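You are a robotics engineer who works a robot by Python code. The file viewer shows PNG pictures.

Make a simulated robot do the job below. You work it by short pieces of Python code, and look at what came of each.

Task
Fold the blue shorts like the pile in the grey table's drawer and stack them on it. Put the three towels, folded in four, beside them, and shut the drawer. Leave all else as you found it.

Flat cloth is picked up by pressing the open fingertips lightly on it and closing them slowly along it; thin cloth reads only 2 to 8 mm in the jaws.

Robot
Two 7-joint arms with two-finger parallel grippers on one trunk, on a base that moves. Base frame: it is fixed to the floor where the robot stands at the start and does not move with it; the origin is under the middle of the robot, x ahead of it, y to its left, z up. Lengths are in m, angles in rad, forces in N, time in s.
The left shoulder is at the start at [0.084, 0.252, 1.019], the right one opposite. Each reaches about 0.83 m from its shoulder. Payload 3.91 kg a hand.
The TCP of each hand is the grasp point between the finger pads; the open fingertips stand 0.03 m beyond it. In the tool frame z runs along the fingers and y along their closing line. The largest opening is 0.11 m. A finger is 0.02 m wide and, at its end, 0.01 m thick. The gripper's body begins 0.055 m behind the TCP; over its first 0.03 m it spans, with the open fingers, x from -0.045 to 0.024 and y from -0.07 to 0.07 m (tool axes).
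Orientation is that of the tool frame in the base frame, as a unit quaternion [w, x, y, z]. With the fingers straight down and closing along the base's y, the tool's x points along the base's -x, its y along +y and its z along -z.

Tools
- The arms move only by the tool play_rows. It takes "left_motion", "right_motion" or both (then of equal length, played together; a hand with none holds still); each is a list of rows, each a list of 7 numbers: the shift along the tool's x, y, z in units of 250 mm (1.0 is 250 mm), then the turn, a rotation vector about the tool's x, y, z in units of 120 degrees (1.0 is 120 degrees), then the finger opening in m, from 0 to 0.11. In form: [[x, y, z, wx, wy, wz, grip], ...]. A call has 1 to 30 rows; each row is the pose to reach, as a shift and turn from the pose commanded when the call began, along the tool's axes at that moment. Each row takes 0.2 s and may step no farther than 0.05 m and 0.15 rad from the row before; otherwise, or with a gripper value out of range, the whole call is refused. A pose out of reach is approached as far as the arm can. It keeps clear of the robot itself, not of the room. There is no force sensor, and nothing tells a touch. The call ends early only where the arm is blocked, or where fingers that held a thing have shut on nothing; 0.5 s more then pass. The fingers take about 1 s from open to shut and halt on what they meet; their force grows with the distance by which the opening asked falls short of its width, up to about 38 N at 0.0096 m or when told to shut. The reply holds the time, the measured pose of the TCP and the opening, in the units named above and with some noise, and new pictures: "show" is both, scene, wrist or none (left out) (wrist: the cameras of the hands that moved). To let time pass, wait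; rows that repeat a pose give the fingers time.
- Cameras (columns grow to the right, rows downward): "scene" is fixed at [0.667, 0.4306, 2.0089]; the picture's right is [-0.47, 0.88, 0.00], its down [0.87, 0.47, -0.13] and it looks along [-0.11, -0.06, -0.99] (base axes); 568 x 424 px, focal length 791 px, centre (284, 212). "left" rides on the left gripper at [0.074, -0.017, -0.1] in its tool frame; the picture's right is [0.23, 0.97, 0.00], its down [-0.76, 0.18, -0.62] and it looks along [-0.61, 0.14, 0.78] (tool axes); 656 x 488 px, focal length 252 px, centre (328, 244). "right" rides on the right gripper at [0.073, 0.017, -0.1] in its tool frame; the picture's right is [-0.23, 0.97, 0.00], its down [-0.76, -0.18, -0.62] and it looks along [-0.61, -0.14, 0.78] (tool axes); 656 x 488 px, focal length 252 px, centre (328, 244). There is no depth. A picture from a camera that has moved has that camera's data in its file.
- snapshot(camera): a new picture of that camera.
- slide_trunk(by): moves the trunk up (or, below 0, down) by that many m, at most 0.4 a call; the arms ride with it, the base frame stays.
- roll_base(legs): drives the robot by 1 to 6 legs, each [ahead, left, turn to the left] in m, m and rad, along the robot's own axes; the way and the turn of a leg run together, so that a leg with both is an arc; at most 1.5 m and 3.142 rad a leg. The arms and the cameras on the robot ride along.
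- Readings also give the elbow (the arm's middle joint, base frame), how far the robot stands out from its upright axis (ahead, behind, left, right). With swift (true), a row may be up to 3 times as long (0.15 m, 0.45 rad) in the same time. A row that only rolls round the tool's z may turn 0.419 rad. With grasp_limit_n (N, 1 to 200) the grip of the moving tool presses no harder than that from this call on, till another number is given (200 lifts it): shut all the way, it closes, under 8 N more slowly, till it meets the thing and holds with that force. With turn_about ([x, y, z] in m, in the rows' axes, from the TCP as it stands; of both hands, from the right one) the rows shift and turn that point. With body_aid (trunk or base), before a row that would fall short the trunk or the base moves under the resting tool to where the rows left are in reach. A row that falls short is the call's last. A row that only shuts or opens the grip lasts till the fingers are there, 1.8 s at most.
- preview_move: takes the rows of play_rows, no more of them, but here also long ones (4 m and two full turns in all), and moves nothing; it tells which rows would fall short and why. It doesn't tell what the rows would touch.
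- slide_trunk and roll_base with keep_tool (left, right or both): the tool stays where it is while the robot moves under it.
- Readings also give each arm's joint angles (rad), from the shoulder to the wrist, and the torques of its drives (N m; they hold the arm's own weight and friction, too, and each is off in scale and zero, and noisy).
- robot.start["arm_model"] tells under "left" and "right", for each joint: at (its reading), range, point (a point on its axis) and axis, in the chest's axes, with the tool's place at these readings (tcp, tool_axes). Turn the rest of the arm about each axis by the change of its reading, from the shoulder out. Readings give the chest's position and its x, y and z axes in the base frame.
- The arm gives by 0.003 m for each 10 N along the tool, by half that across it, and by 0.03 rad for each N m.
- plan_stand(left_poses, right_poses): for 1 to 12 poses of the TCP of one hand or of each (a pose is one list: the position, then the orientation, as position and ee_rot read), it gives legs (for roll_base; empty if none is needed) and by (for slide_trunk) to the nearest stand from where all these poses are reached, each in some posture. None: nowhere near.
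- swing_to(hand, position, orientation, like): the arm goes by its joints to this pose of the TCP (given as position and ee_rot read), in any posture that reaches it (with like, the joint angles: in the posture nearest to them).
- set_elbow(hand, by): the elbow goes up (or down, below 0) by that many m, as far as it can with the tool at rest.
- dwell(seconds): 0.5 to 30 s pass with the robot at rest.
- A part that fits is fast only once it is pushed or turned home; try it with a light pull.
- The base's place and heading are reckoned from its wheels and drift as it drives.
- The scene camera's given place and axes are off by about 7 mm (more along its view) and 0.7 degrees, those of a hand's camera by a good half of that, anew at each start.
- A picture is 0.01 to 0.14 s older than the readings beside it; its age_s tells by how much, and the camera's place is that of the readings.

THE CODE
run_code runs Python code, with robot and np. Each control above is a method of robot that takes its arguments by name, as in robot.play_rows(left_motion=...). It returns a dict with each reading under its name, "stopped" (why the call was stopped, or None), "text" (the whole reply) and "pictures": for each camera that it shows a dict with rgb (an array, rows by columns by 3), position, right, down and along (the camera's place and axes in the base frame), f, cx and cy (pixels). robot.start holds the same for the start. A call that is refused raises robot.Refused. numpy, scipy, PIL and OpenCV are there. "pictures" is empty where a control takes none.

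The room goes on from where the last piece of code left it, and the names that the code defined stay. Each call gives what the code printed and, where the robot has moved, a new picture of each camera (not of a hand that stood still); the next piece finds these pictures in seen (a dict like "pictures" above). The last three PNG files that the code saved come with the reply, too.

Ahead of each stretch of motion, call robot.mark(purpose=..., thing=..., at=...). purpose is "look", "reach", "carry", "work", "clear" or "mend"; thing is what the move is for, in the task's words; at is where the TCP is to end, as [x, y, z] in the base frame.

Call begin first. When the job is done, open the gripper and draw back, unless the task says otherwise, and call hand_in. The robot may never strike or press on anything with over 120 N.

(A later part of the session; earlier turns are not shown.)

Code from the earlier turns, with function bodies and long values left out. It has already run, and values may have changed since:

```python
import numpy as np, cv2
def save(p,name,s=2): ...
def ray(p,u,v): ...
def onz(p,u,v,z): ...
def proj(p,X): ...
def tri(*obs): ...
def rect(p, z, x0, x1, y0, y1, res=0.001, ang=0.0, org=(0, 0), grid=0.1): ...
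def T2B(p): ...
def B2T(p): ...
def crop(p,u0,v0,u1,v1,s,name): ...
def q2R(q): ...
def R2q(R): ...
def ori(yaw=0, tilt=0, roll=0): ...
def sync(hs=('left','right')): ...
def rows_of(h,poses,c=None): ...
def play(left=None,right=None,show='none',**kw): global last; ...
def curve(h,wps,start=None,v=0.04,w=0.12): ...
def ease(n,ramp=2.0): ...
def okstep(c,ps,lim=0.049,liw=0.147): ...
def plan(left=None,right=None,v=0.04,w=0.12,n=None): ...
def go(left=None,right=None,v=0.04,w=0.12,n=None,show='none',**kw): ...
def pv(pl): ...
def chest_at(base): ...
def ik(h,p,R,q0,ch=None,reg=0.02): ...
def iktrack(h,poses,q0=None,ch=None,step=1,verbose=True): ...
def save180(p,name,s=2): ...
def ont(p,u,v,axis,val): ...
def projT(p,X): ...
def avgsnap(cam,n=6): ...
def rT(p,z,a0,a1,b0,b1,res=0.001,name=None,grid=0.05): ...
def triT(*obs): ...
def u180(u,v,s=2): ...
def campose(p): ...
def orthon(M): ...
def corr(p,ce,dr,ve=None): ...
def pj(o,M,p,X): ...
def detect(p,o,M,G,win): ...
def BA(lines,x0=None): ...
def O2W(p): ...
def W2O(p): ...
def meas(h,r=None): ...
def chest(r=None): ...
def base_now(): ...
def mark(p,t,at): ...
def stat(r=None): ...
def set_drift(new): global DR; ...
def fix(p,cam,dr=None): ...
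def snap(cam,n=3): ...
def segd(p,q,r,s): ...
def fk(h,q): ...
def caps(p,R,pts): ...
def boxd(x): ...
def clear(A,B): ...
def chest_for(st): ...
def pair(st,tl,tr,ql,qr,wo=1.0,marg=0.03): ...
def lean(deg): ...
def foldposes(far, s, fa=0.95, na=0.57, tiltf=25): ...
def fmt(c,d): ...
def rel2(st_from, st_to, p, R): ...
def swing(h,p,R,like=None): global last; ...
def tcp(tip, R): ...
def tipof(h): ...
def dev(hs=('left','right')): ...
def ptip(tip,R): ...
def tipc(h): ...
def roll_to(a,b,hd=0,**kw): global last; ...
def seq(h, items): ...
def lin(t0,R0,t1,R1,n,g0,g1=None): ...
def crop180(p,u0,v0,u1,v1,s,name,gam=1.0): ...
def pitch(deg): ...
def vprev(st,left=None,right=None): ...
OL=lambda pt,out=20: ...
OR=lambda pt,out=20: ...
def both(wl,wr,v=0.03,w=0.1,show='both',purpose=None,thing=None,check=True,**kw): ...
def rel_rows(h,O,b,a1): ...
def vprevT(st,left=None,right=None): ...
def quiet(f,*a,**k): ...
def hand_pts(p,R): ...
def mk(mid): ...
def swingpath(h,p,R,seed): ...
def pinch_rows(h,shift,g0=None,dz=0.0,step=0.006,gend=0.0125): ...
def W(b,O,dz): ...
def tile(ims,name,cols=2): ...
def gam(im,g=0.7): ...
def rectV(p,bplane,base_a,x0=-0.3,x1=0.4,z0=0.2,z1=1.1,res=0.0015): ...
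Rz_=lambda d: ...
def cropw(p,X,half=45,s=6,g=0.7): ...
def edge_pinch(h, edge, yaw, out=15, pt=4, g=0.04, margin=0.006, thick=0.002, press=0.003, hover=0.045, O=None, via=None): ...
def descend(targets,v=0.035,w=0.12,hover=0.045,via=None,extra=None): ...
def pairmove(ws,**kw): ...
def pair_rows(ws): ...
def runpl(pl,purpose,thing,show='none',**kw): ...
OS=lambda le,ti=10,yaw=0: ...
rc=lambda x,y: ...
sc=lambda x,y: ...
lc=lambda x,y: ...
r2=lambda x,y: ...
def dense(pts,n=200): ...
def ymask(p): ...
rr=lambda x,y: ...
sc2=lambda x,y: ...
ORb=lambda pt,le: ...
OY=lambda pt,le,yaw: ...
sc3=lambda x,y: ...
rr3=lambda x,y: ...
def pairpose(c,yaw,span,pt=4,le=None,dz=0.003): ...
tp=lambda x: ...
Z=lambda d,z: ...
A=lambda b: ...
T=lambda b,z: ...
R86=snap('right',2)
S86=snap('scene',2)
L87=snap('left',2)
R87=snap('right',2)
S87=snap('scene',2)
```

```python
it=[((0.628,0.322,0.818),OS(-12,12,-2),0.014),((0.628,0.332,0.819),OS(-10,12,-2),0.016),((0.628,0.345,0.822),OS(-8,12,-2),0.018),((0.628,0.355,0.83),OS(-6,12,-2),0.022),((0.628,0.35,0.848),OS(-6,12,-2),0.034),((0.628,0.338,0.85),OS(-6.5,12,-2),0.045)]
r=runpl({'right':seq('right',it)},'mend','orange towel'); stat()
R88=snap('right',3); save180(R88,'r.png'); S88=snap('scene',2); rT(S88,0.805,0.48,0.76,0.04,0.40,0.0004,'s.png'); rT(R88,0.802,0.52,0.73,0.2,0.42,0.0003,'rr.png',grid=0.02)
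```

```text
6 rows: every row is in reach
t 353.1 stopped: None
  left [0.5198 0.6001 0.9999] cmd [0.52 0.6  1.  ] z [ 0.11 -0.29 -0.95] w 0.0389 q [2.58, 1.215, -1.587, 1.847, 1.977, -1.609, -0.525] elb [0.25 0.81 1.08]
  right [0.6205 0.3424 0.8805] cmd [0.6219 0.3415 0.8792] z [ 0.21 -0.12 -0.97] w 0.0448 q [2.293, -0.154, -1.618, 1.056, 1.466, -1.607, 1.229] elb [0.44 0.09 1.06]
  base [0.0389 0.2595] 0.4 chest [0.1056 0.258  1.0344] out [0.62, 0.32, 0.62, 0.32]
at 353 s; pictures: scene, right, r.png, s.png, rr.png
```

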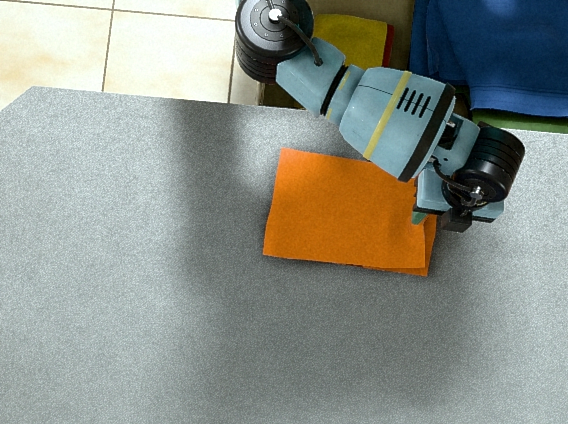

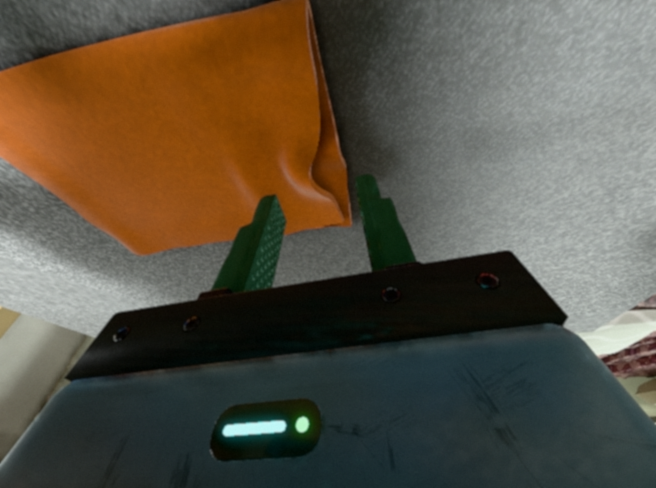

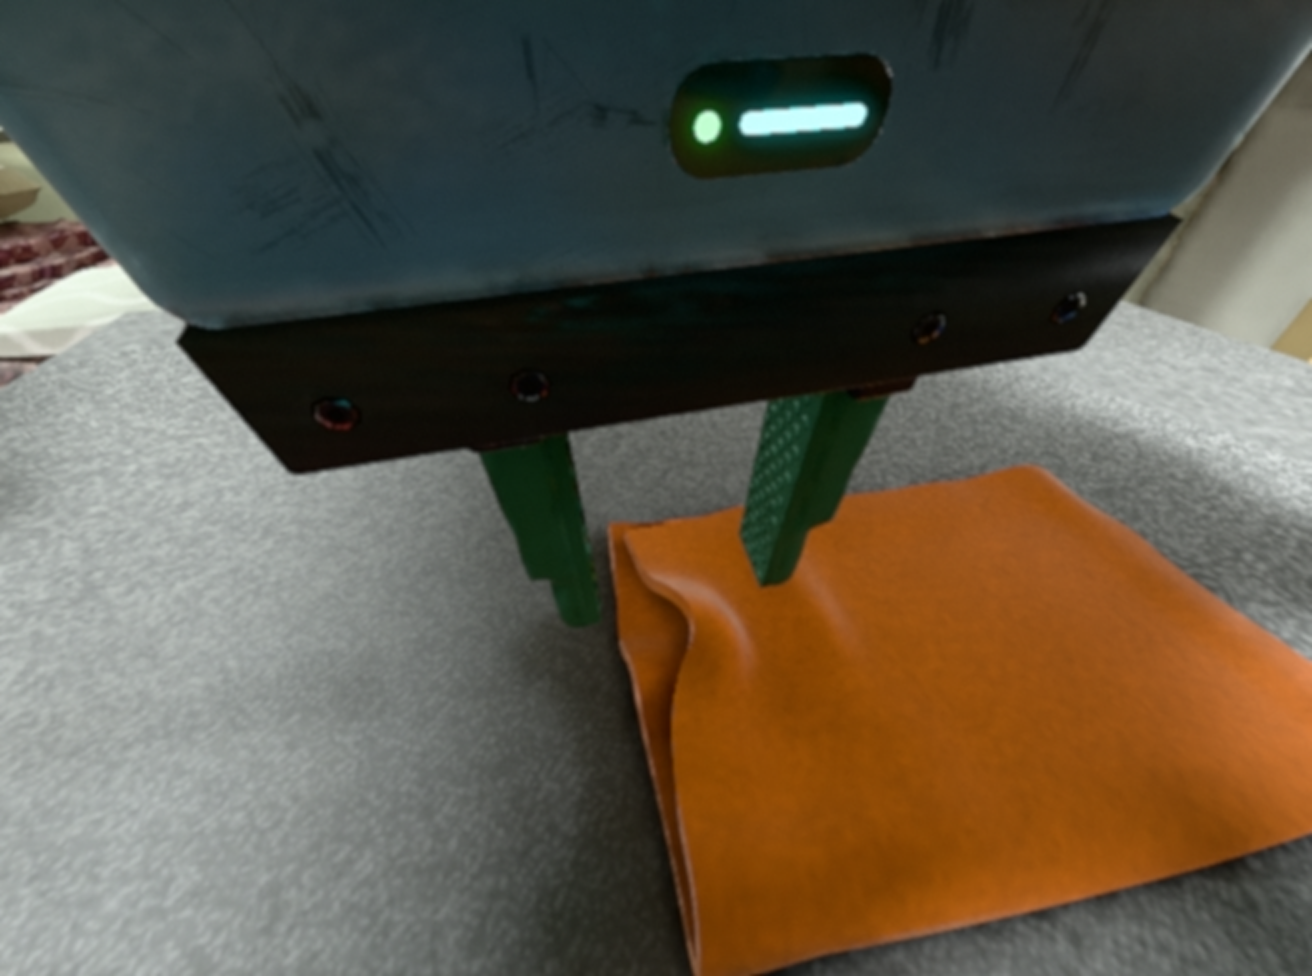

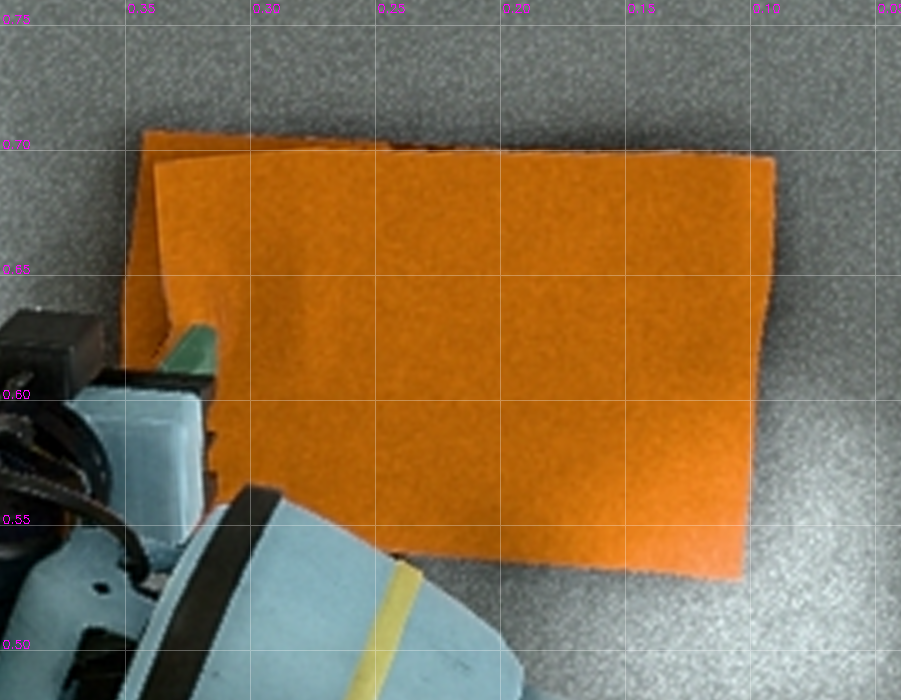

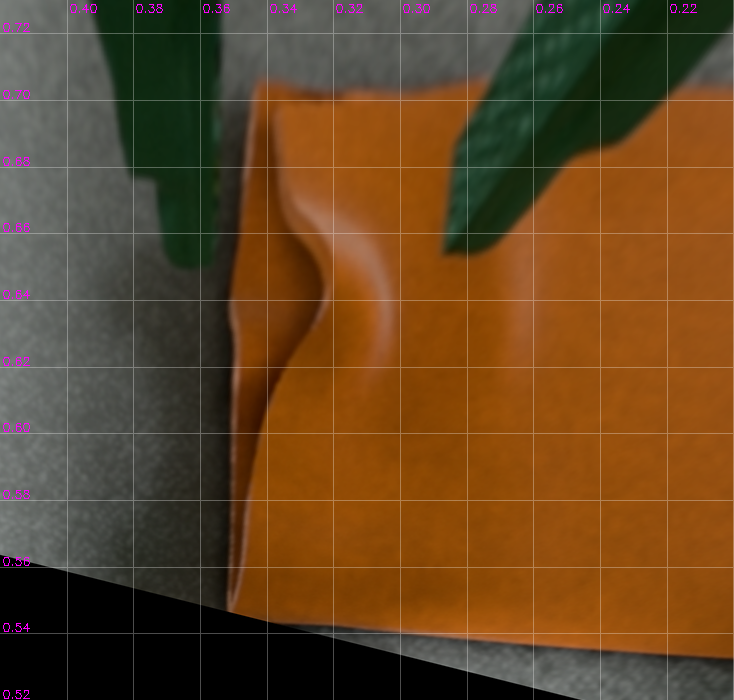

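```python
Oe=OS(-6.5,12,-3)
p,R,n=edge_pinch('right',(0.624,0.351),-93,g=0.048,thick=0.0035,O=Oe)
rows=[(p+[0,0,z],R,0.048) for z in (0.034,0.02,0.011,0.006,0.002,0)]
r=runpl({'right':rows},'mend','orange towel'); dev(('right',))
t0=tipc('right'); gs=[0.041,0.034,0.028,0.021,0.015,0.0,0.0,0.0]; it=[]
for i,g in enumerate(gs):
    le=-min(14,np.degrees(np.arcsin(0.0055/(max(g,0.014)+0.005)))); it.append((t0+n*0.013*min(i+1,6)/6,OS(le,12,-3),g))
r=runpl({'right':seq('right',it)},'mend','orange towel'); dev(('right',))
R89=snap('right',2); save180(R89,'r.png'); S89=snap('scene',2); rT(S89,0.805,0.48,0.76,0.04,0.40,0.0004,'s.png')
```

```text
6 rows: every row is in reach
right tip [0.6223 0.3339 0.8015] dev mm [-0.9  0.9  3.5] rot [-0.002 -0.003  0.005] w 0.0474 tq [14.94, 0.61, 5.79, -0.4, -0.08, 0.05, 0.04]
8 rows: every row is in reach
right tip [0.6221 0.3225 0.8032] dev mm [-0.6  2.3  5.2] rot [ 0.003 -0.011  0.005] w 0.007 tq [14.09, 1.56, 4.77, -1.41, -0.12, -0.21, -0.11]
at 356 s; pictures: scene, right, r.png, s.png
```

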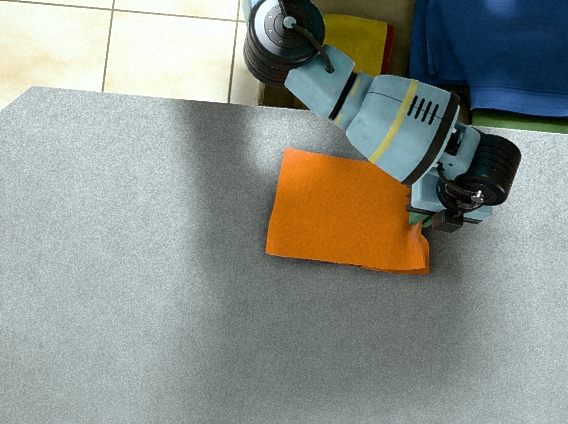

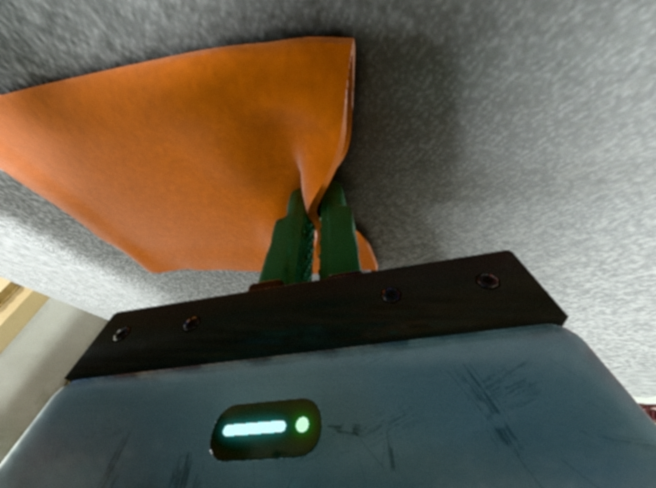

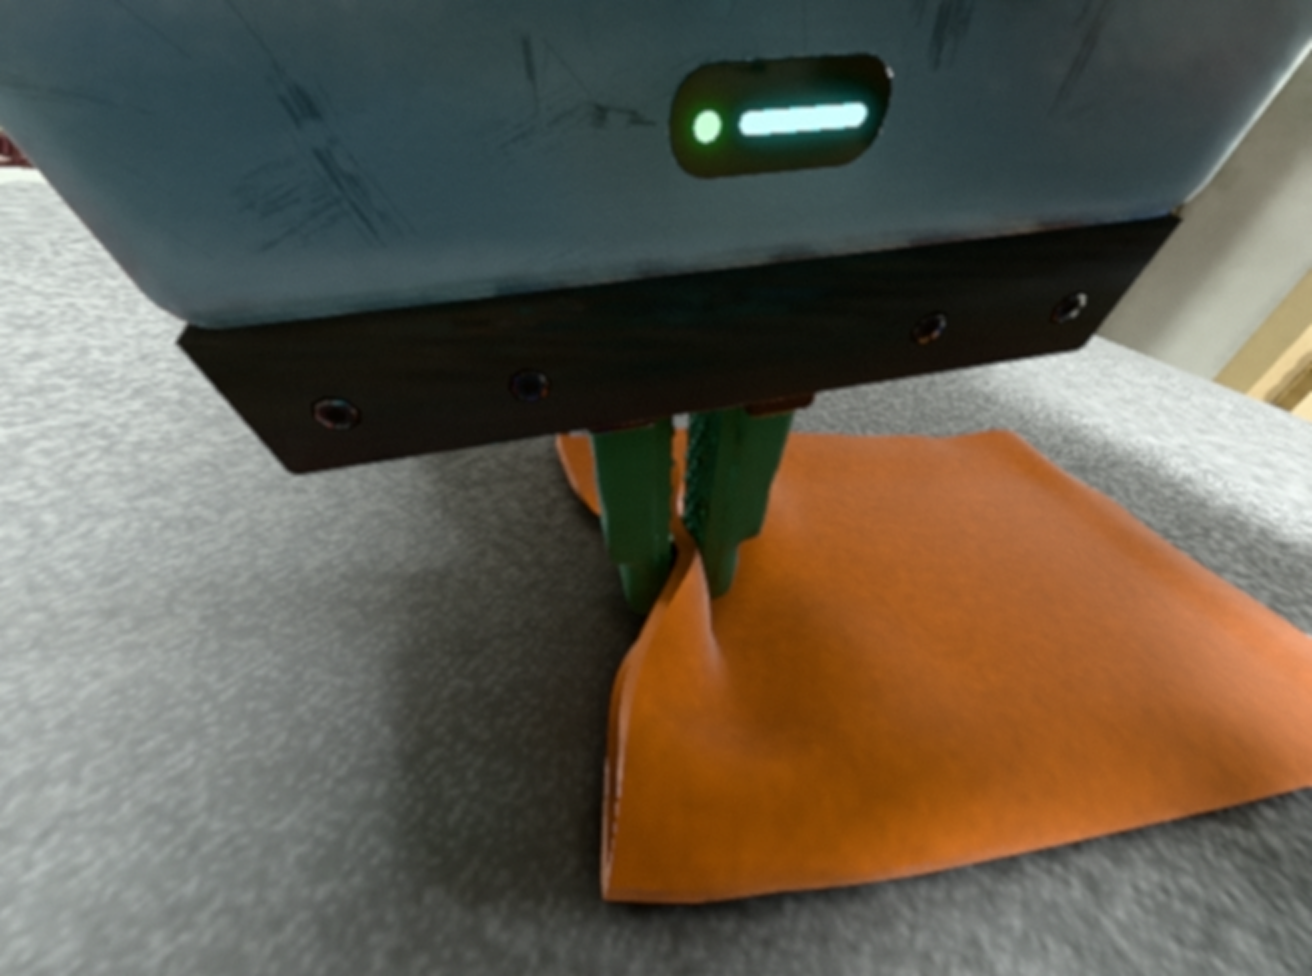

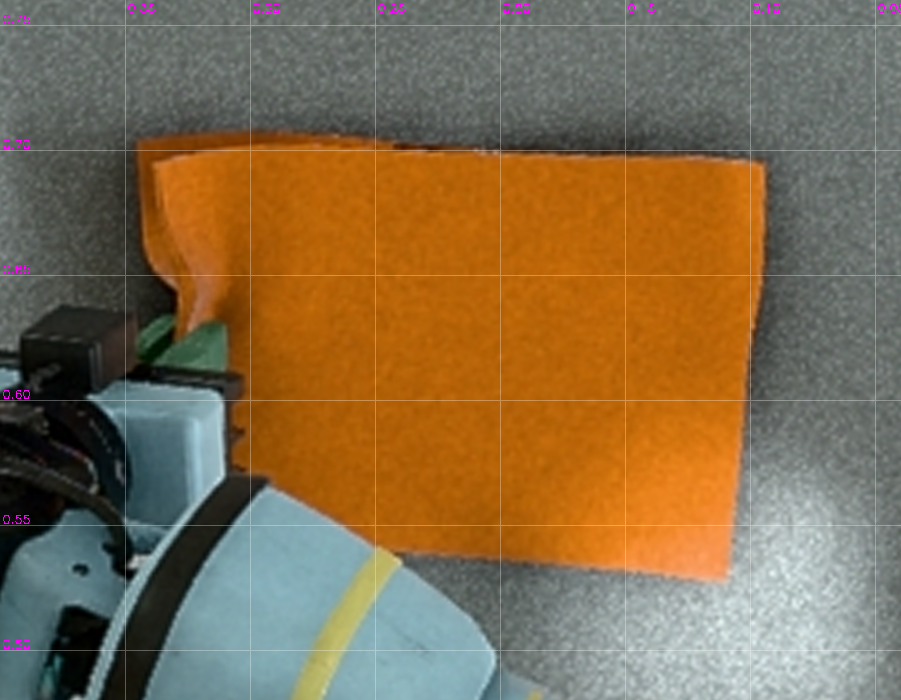

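```python
A=lambda b:0.622-(0.322-b)*0.055
T=lambda b,z:(A(b),b,z)
r=both(None,[(T(0.298,0.845),OS(-6,12,-3)),(T(0.229,0.888),OS(14,12,-3)),(T(0.184,0.866),OS(36,10,-3)),(T(0.147,0.830),OS(48,8,-3))],v=0.022,w=0.11,purpose='work',thing='orange towel',show='none'); stat()
R90=snap('right',2); S90=snap('scene',2); save180(R90,'r.png'); rT(S90,0.81,0.5,0.76,0.02,0.30,0.0004,'s.png')
```

```text
15 rows: every row is in reach
t 359.6 stopped: None
  left [0.5196 0.6003 1.    ] cmd [0.52 0.6  1.  ] z [ 0.11 -0.29 -0.95] w 0.0389 q [2.576, 1.216, -1.588, 1.848, 1.976, -1.606, -0.527] elb [0.25 0.81 1.08]
  right [0.6075 0.1257 0.8516] cmd [0.6071 0.1252 0.8499] z [ 0.18  0.73 -0.66] w 0.0059 q [1.829, 0.857, -1.248, 1.765, 1.796, -0.927, 0.853] elb [ 0.35 -0.23  0.95]
  base [0.0389 0.2595] 0.4 chest [0.1052 0.2579 1.0363] out [0.6, 0.32, 0.62, 0.56]
at 360 s; pictures: scene, right, r.png, s.png
```

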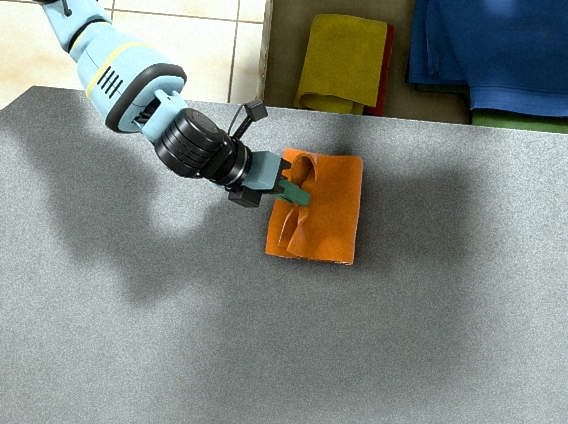

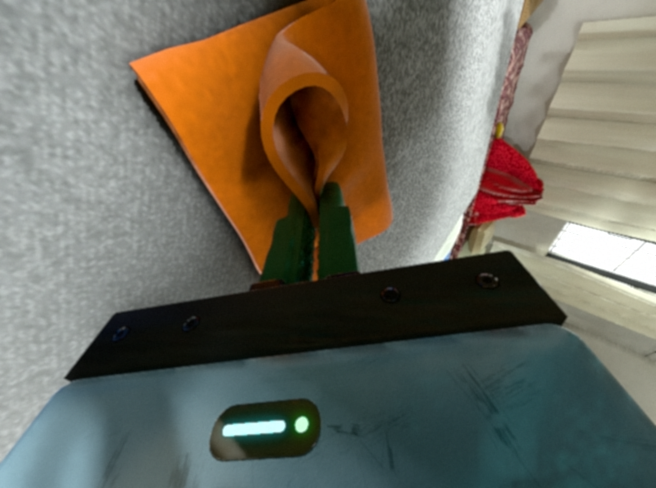

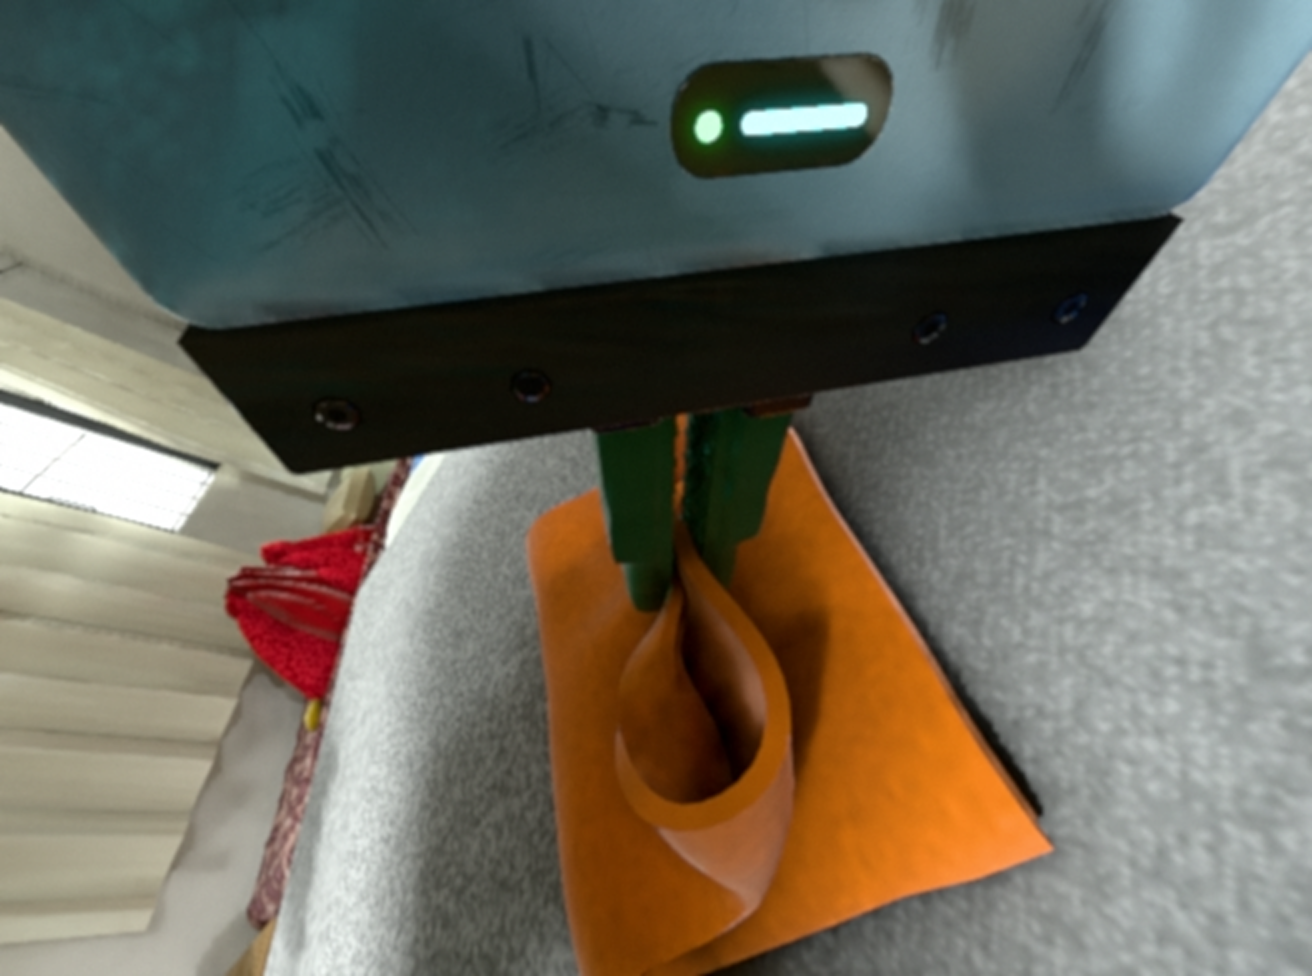

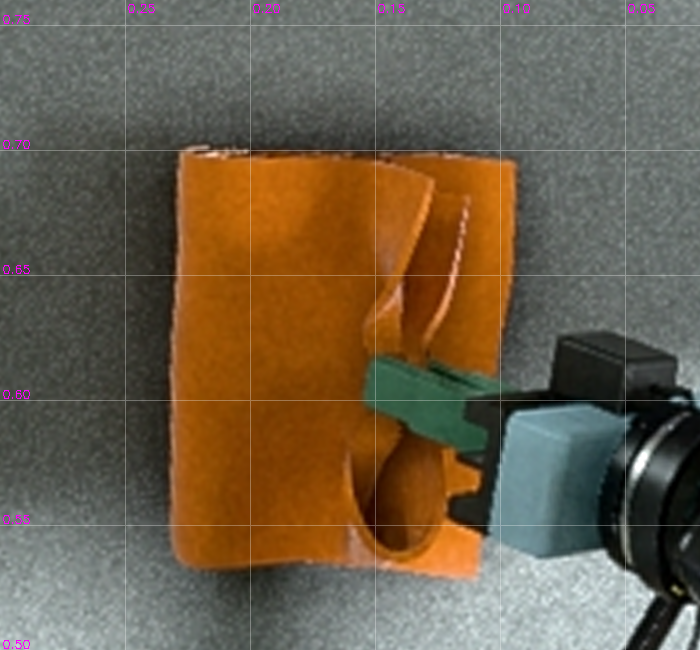

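```python
Or=OS(48,8,-3)
it=[(T(0.147,0.830),Or,0.02),(T(0.146,0.831),Or,0.032),(T(0.144,0.832),Or,0.034)]
it+=lin(T(0.144,0.832),Or,T(0.088,0.838),OS(46,8,-3),4,0.034)+lin(T(0.088,0.838),OS(46,8,-3),(0.585,0.075,0.885),OS(22,8,8),4,0.04)
r=runpl({'right':seq('right',it)},'clear','orange towel'); stat()
R91=snap('right',2); S91=snap('scene',3); save180(R91,'r.png'); rT(S91,0.81,0.48,0.76,0.02,0.30,0.0004,'s.png'); rT(R91,0.812,0.48,0.76,0.02,0.30,0.0004,'rr.png')
```

```text
11 rows: every row is in reach
t 362.7 stopped: None
  left [0.5196 0.6002 0.9998] cmd [0.52 0.6  1.  ] z [ 0.11 -0.29 -0.95] w 0.0389 q [2.573, 1.216, -1.59, 1.85, 1.974, -1.604, -0.527] elb [0.25 0.81 1.08]
  right [0.582  0.0637 0.9134] cmd [0.5824 0.0634 0.9125] z [ 0.09  0.39 -0.92] w 0.0396 q [2.117, 0.873, -1.314, 1.791, 1.754, -1.415, 0.81] elb [ 0.36 -0.23  1.02]
  base [0.0388 0.2595] 0.4 chest [0.1049 0.2581 1.0371] out [0.58, 0.32, 0.62, 0.56]
at 363 s; pictures: scene, right, r.png, s.png, rr.png
```

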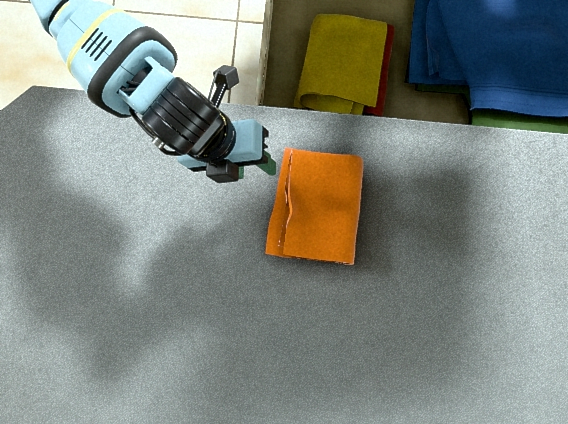

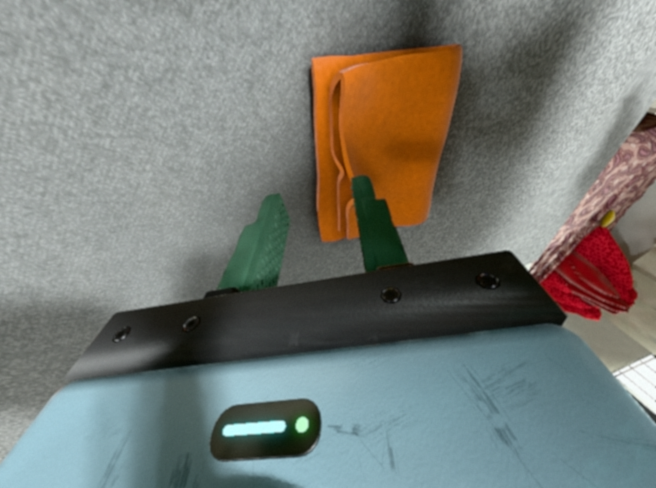

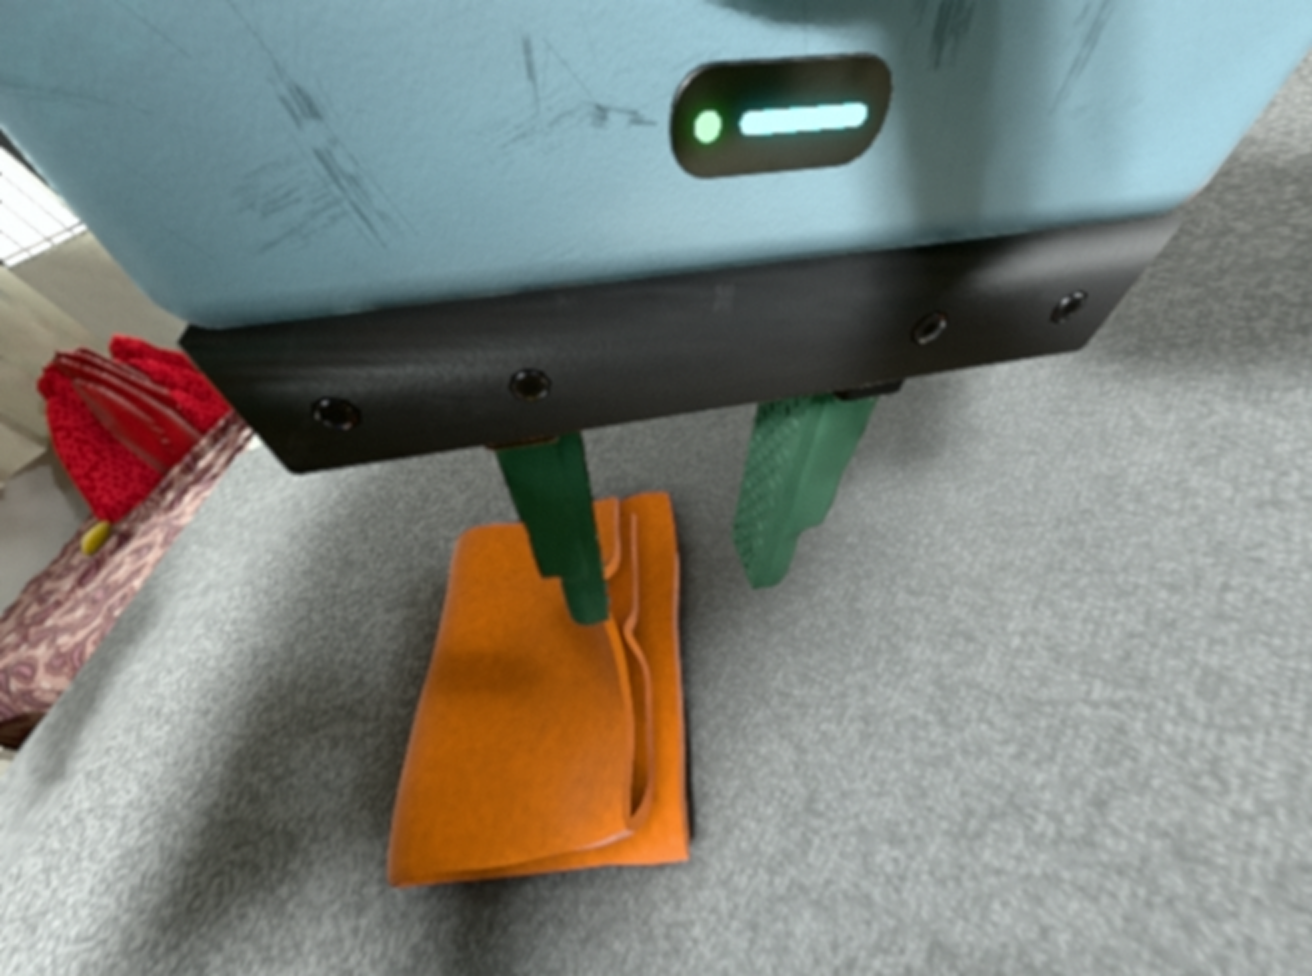

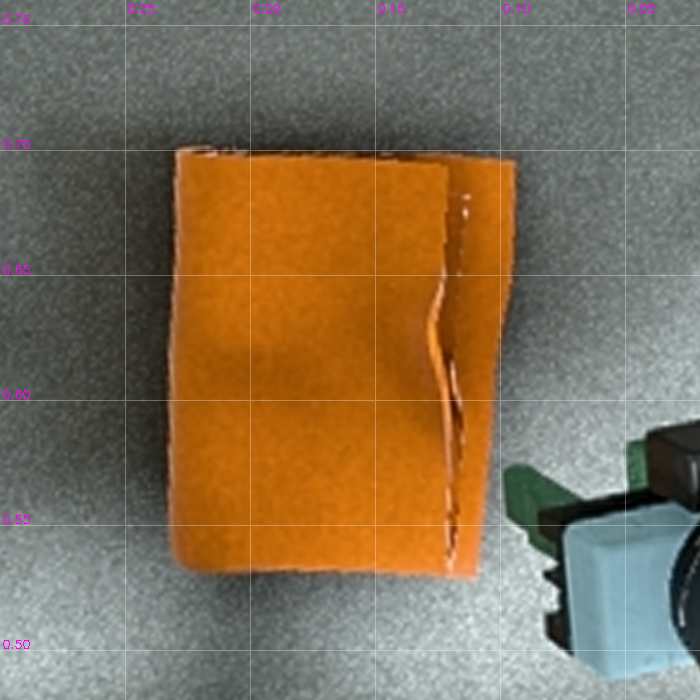

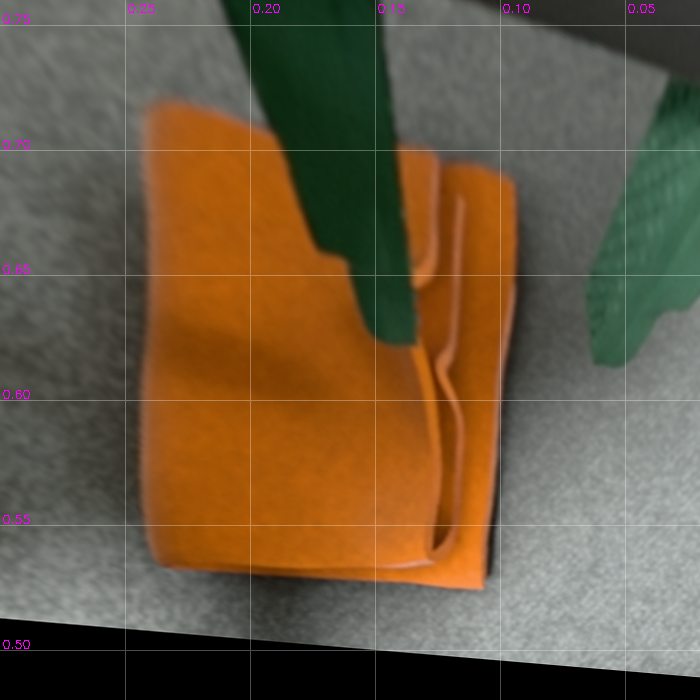

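```python
Oe=OS(-10.5,0,89)
p,R,n=edge_pinch('right',(0.531,0.172),-1,g=0.054,margin=0.008,thick=0.006,O=Oe); print(p)
pl=descend({'right':(p,R,0.054)},hover=0.045,via={'right':[(np.array([0.56,0.12,0.905]),OY(5,8,50),0.05)]},w=0.13)
r=runpl(pl,'reach','orange towel'); dev(('right',))
R92=snap('right',2)
if r and not r['stopped']:
    t0=tipc('right'); gs=[0.047,0.040,0.033,0.026,0.02,0.0,0.0,0.0]; it=[]
    for i,g in enumerate(gs):
        le=-min(21,np.degrees(np.arcsin(0.0105/(max(g,0.02)+0.005)))); it.append((t0+n*0.013*min(i+1,6)/6,OS(le,0,89),g))
    r=runpl({'right':seq('right',it)},'reach','orange towel'); dev(('right',))
R93=snap('right',2); tile([R92['rgb'][::-1,::-1],R93['rgb'][::-1,::-1]],'r.png'); crop180(R93,230,60,420,250,5,'rr.png')
```

```text
[0.5445 0.1718 0.83  ]
18 rows: every row is in reach
right tip [0.5501 0.173  0.8043] dev mm [-0.1  1.2  3.8] rot [ 0.004 -0.008  0.002] w 0.0529 tq [12.65, 0.22, 6.3, 0.25, -0.07, -0.06, -0.01]
8 rows: every row is in reach
right tip [0.5634 0.174  0.8059] dev mm [0.1 2.3 5.4] rot [ 0.007 -0.01   0.004] w 0.0085 tq [11.34, 1.52, 5.04, 0.14, 0.14, -0.58, -0.12]
at 368 s; pictures: scene, right, r.png, rr.png
```

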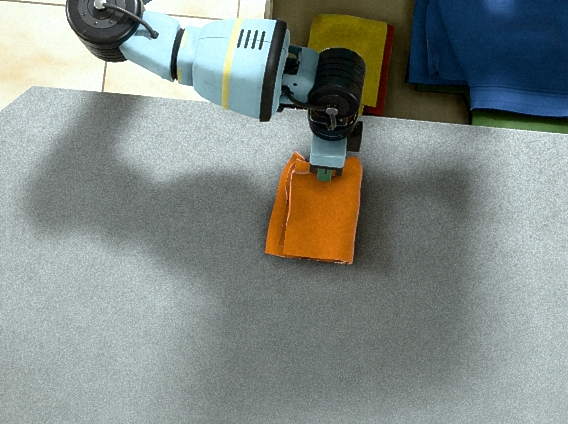

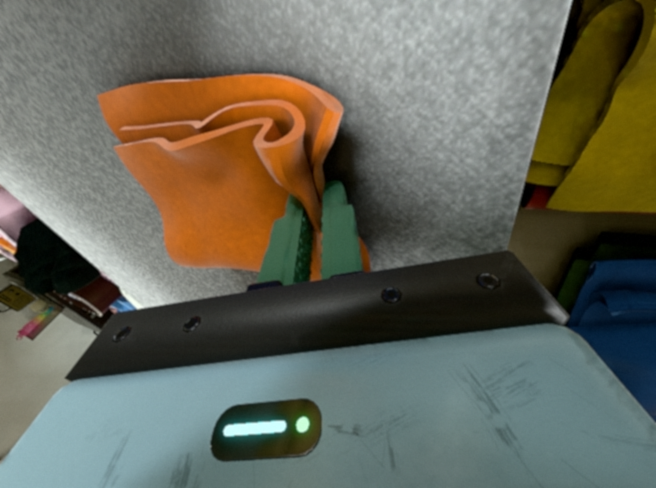

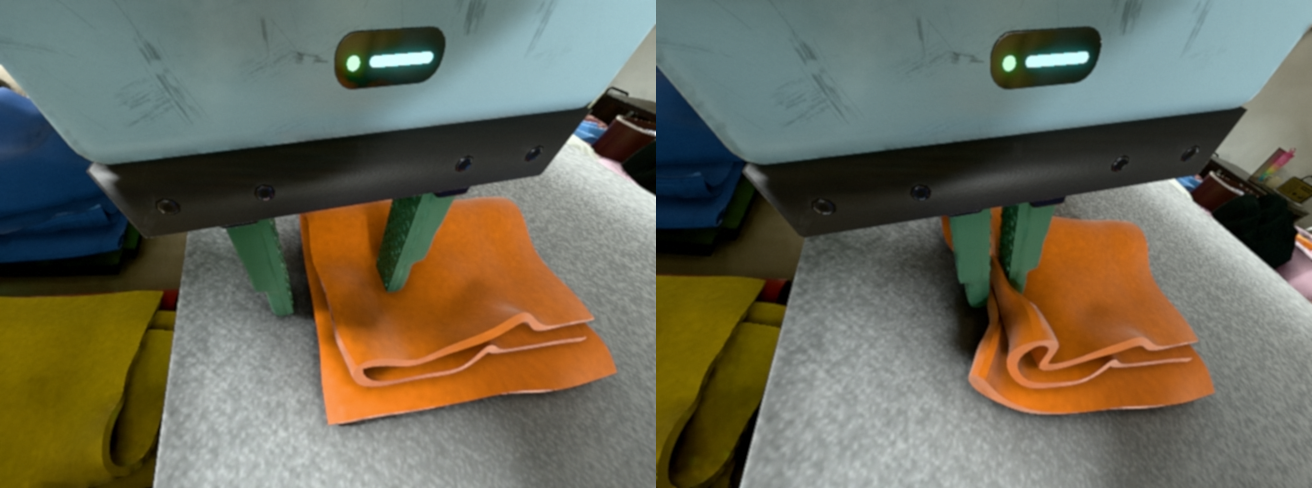

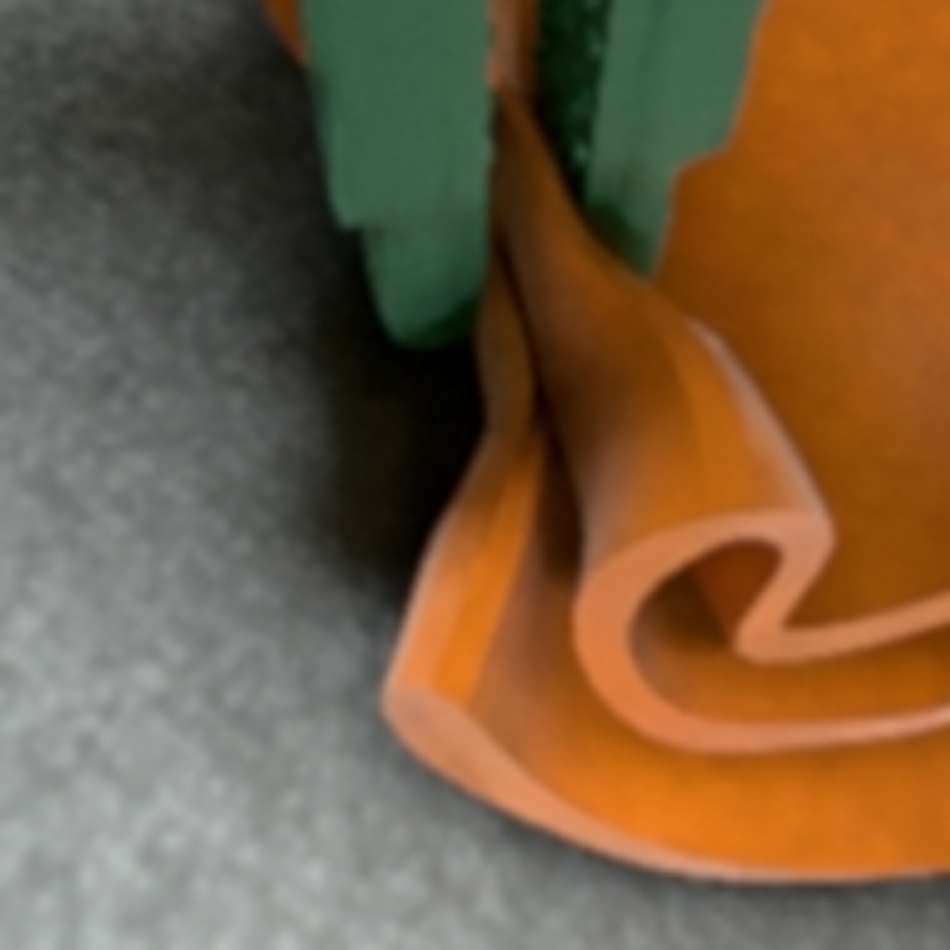

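```python
r=both(None,[((0.525,0.186,0.832),OS(-18,0,87)),((0.47,0.198,0.838),OS(-16,-1,88)),((0.425,0.2,0.832),OS(-15,-2,90))],v=0.022,w=0.1,purpose='carry',thing='orange towel',show='none'); stat()
R94=snap('right',2); S94=snap('scene',3); save180(R94,'r.png'); rT(S94,0.81,0.36,0.70,0.03,0.37,0.0005,'s.png'); rT(R94,0.705,0.22,0.50,0.08,0.32,0.0005,'rr.png')
```

```text
9 rows: every row is in reach
t 370.5 stopped: None
  left [0.5197 0.6003 1.    ] cmd [0.52 0.6  1.  ] z [ 0.11 -0.29 -0.95] w 0.0389 q [2.576, 1.215, -1.588, 1.848, 1.976, -1.606, -0.527] elb [0.25 0.81 1.08]
  right [0.4169 0.2018 0.8615] cmd [0.4172 0.201  0.861 ] z [ 0.26 -0.03 -0.96] w 0.0081 q [2.196, 0.389, -1.52, 2.297, 1.388, -1.717, 0.326] elb [ 0.44 -0.09  1.03]
  base [0.0389 0.2595] 0.4 chest [0.1052 0.2581 1.0361] out [0.54, 0.32, 0.62, 0.42]
at 371 s; pictures: scene, right, r.png, s.png, rr.png
```

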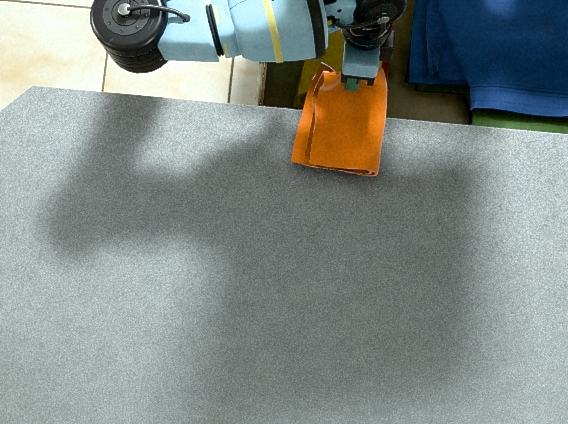

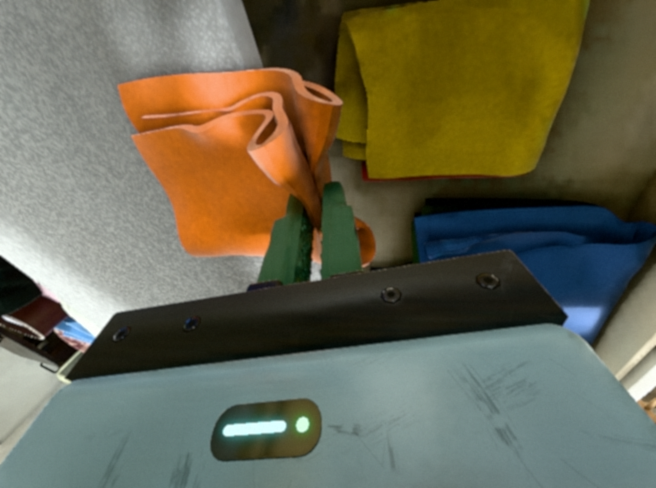

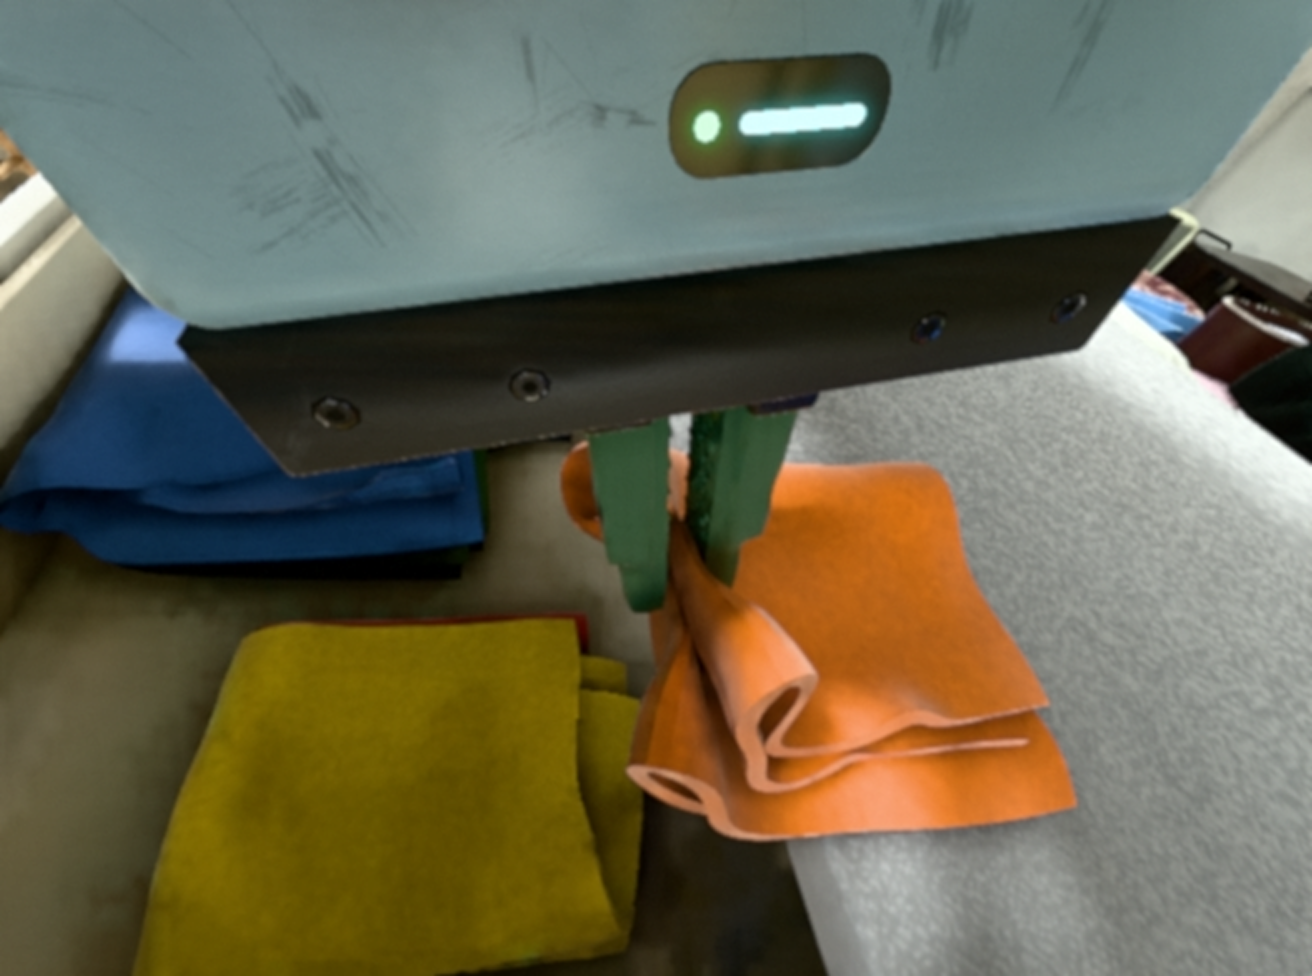

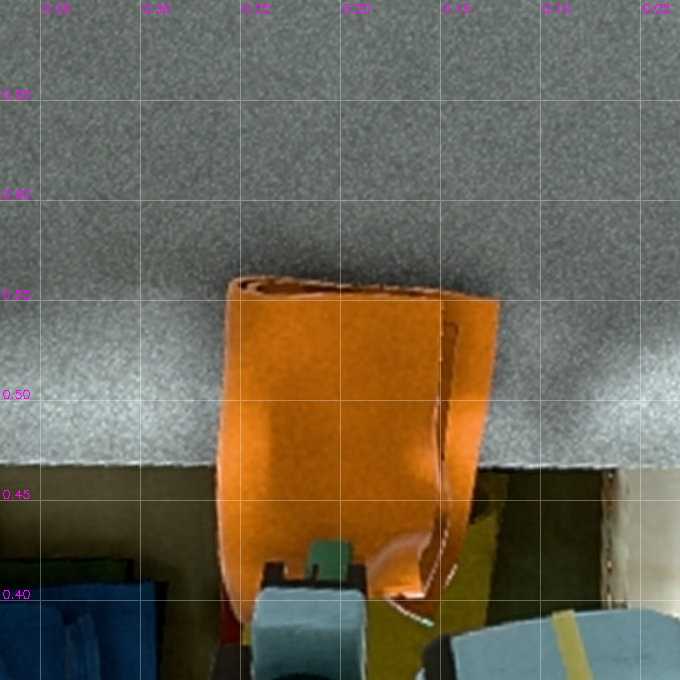

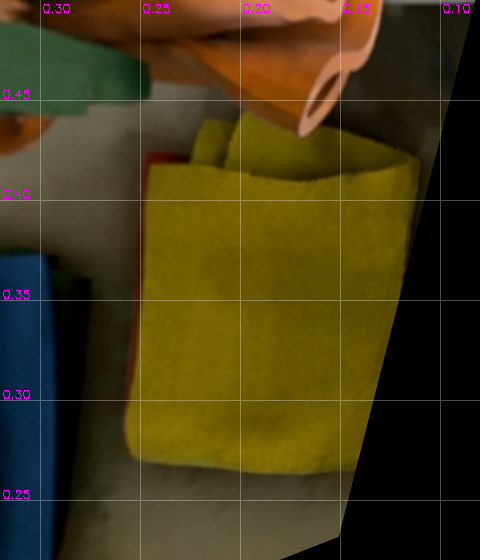

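```python
r=both(None,[((0.385,0.2,0.80),OS(-14,-3,91)),((0.352,0.2,0.755),OS(-12,-5,92)),((0.33,0.2,0.737),OS(-10,-6,92)),((0.306,0.2,0.731),OS(-9,-7,92))],v=0.018,w=0.1,purpose='carry',thing='orange towel',show='none'); stat()
R95=snap('right',2); S95=snap('scene',3); save180(R95,'r.png'); rT(S95,0.72,0.22,0.56,0.03,0.37,0.0005,'s.png'); L95=snap('left',2); crop(L95,60,60,300,260,4,'l.png')
```

```text
11 rows: every row is in reach
t 373.3 stopped: None
  left [0.5197 0.6002 1.    ] cmd [0.52 0.6  1.  ] z [ 0.11 -0.29 -0.95] w 0.0389 q [2.578, 1.215, -1.588, 1.848, 1.976, -1.607, -0.527] elb [0.25 0.81 1.08]
  right [0.3012 0.2036 0.7615] cmd [0.3012 0.2035 0.7604] z [ 0.16 -0.11 -0.98] w 0.0081 q [2.063, 0.173, -1.815, 2.449, 1.253, -1.682, 0.703] elb [ 0.45 -0.02  0.98]
  base [0.0389 0.2595] 0.4 chest [0.1054 0.2581 1.0357] out [0.54, 0.32, 0.62, 0.36]
at 373 s; pictures: scene, right, r.png, s.png, l.png
```

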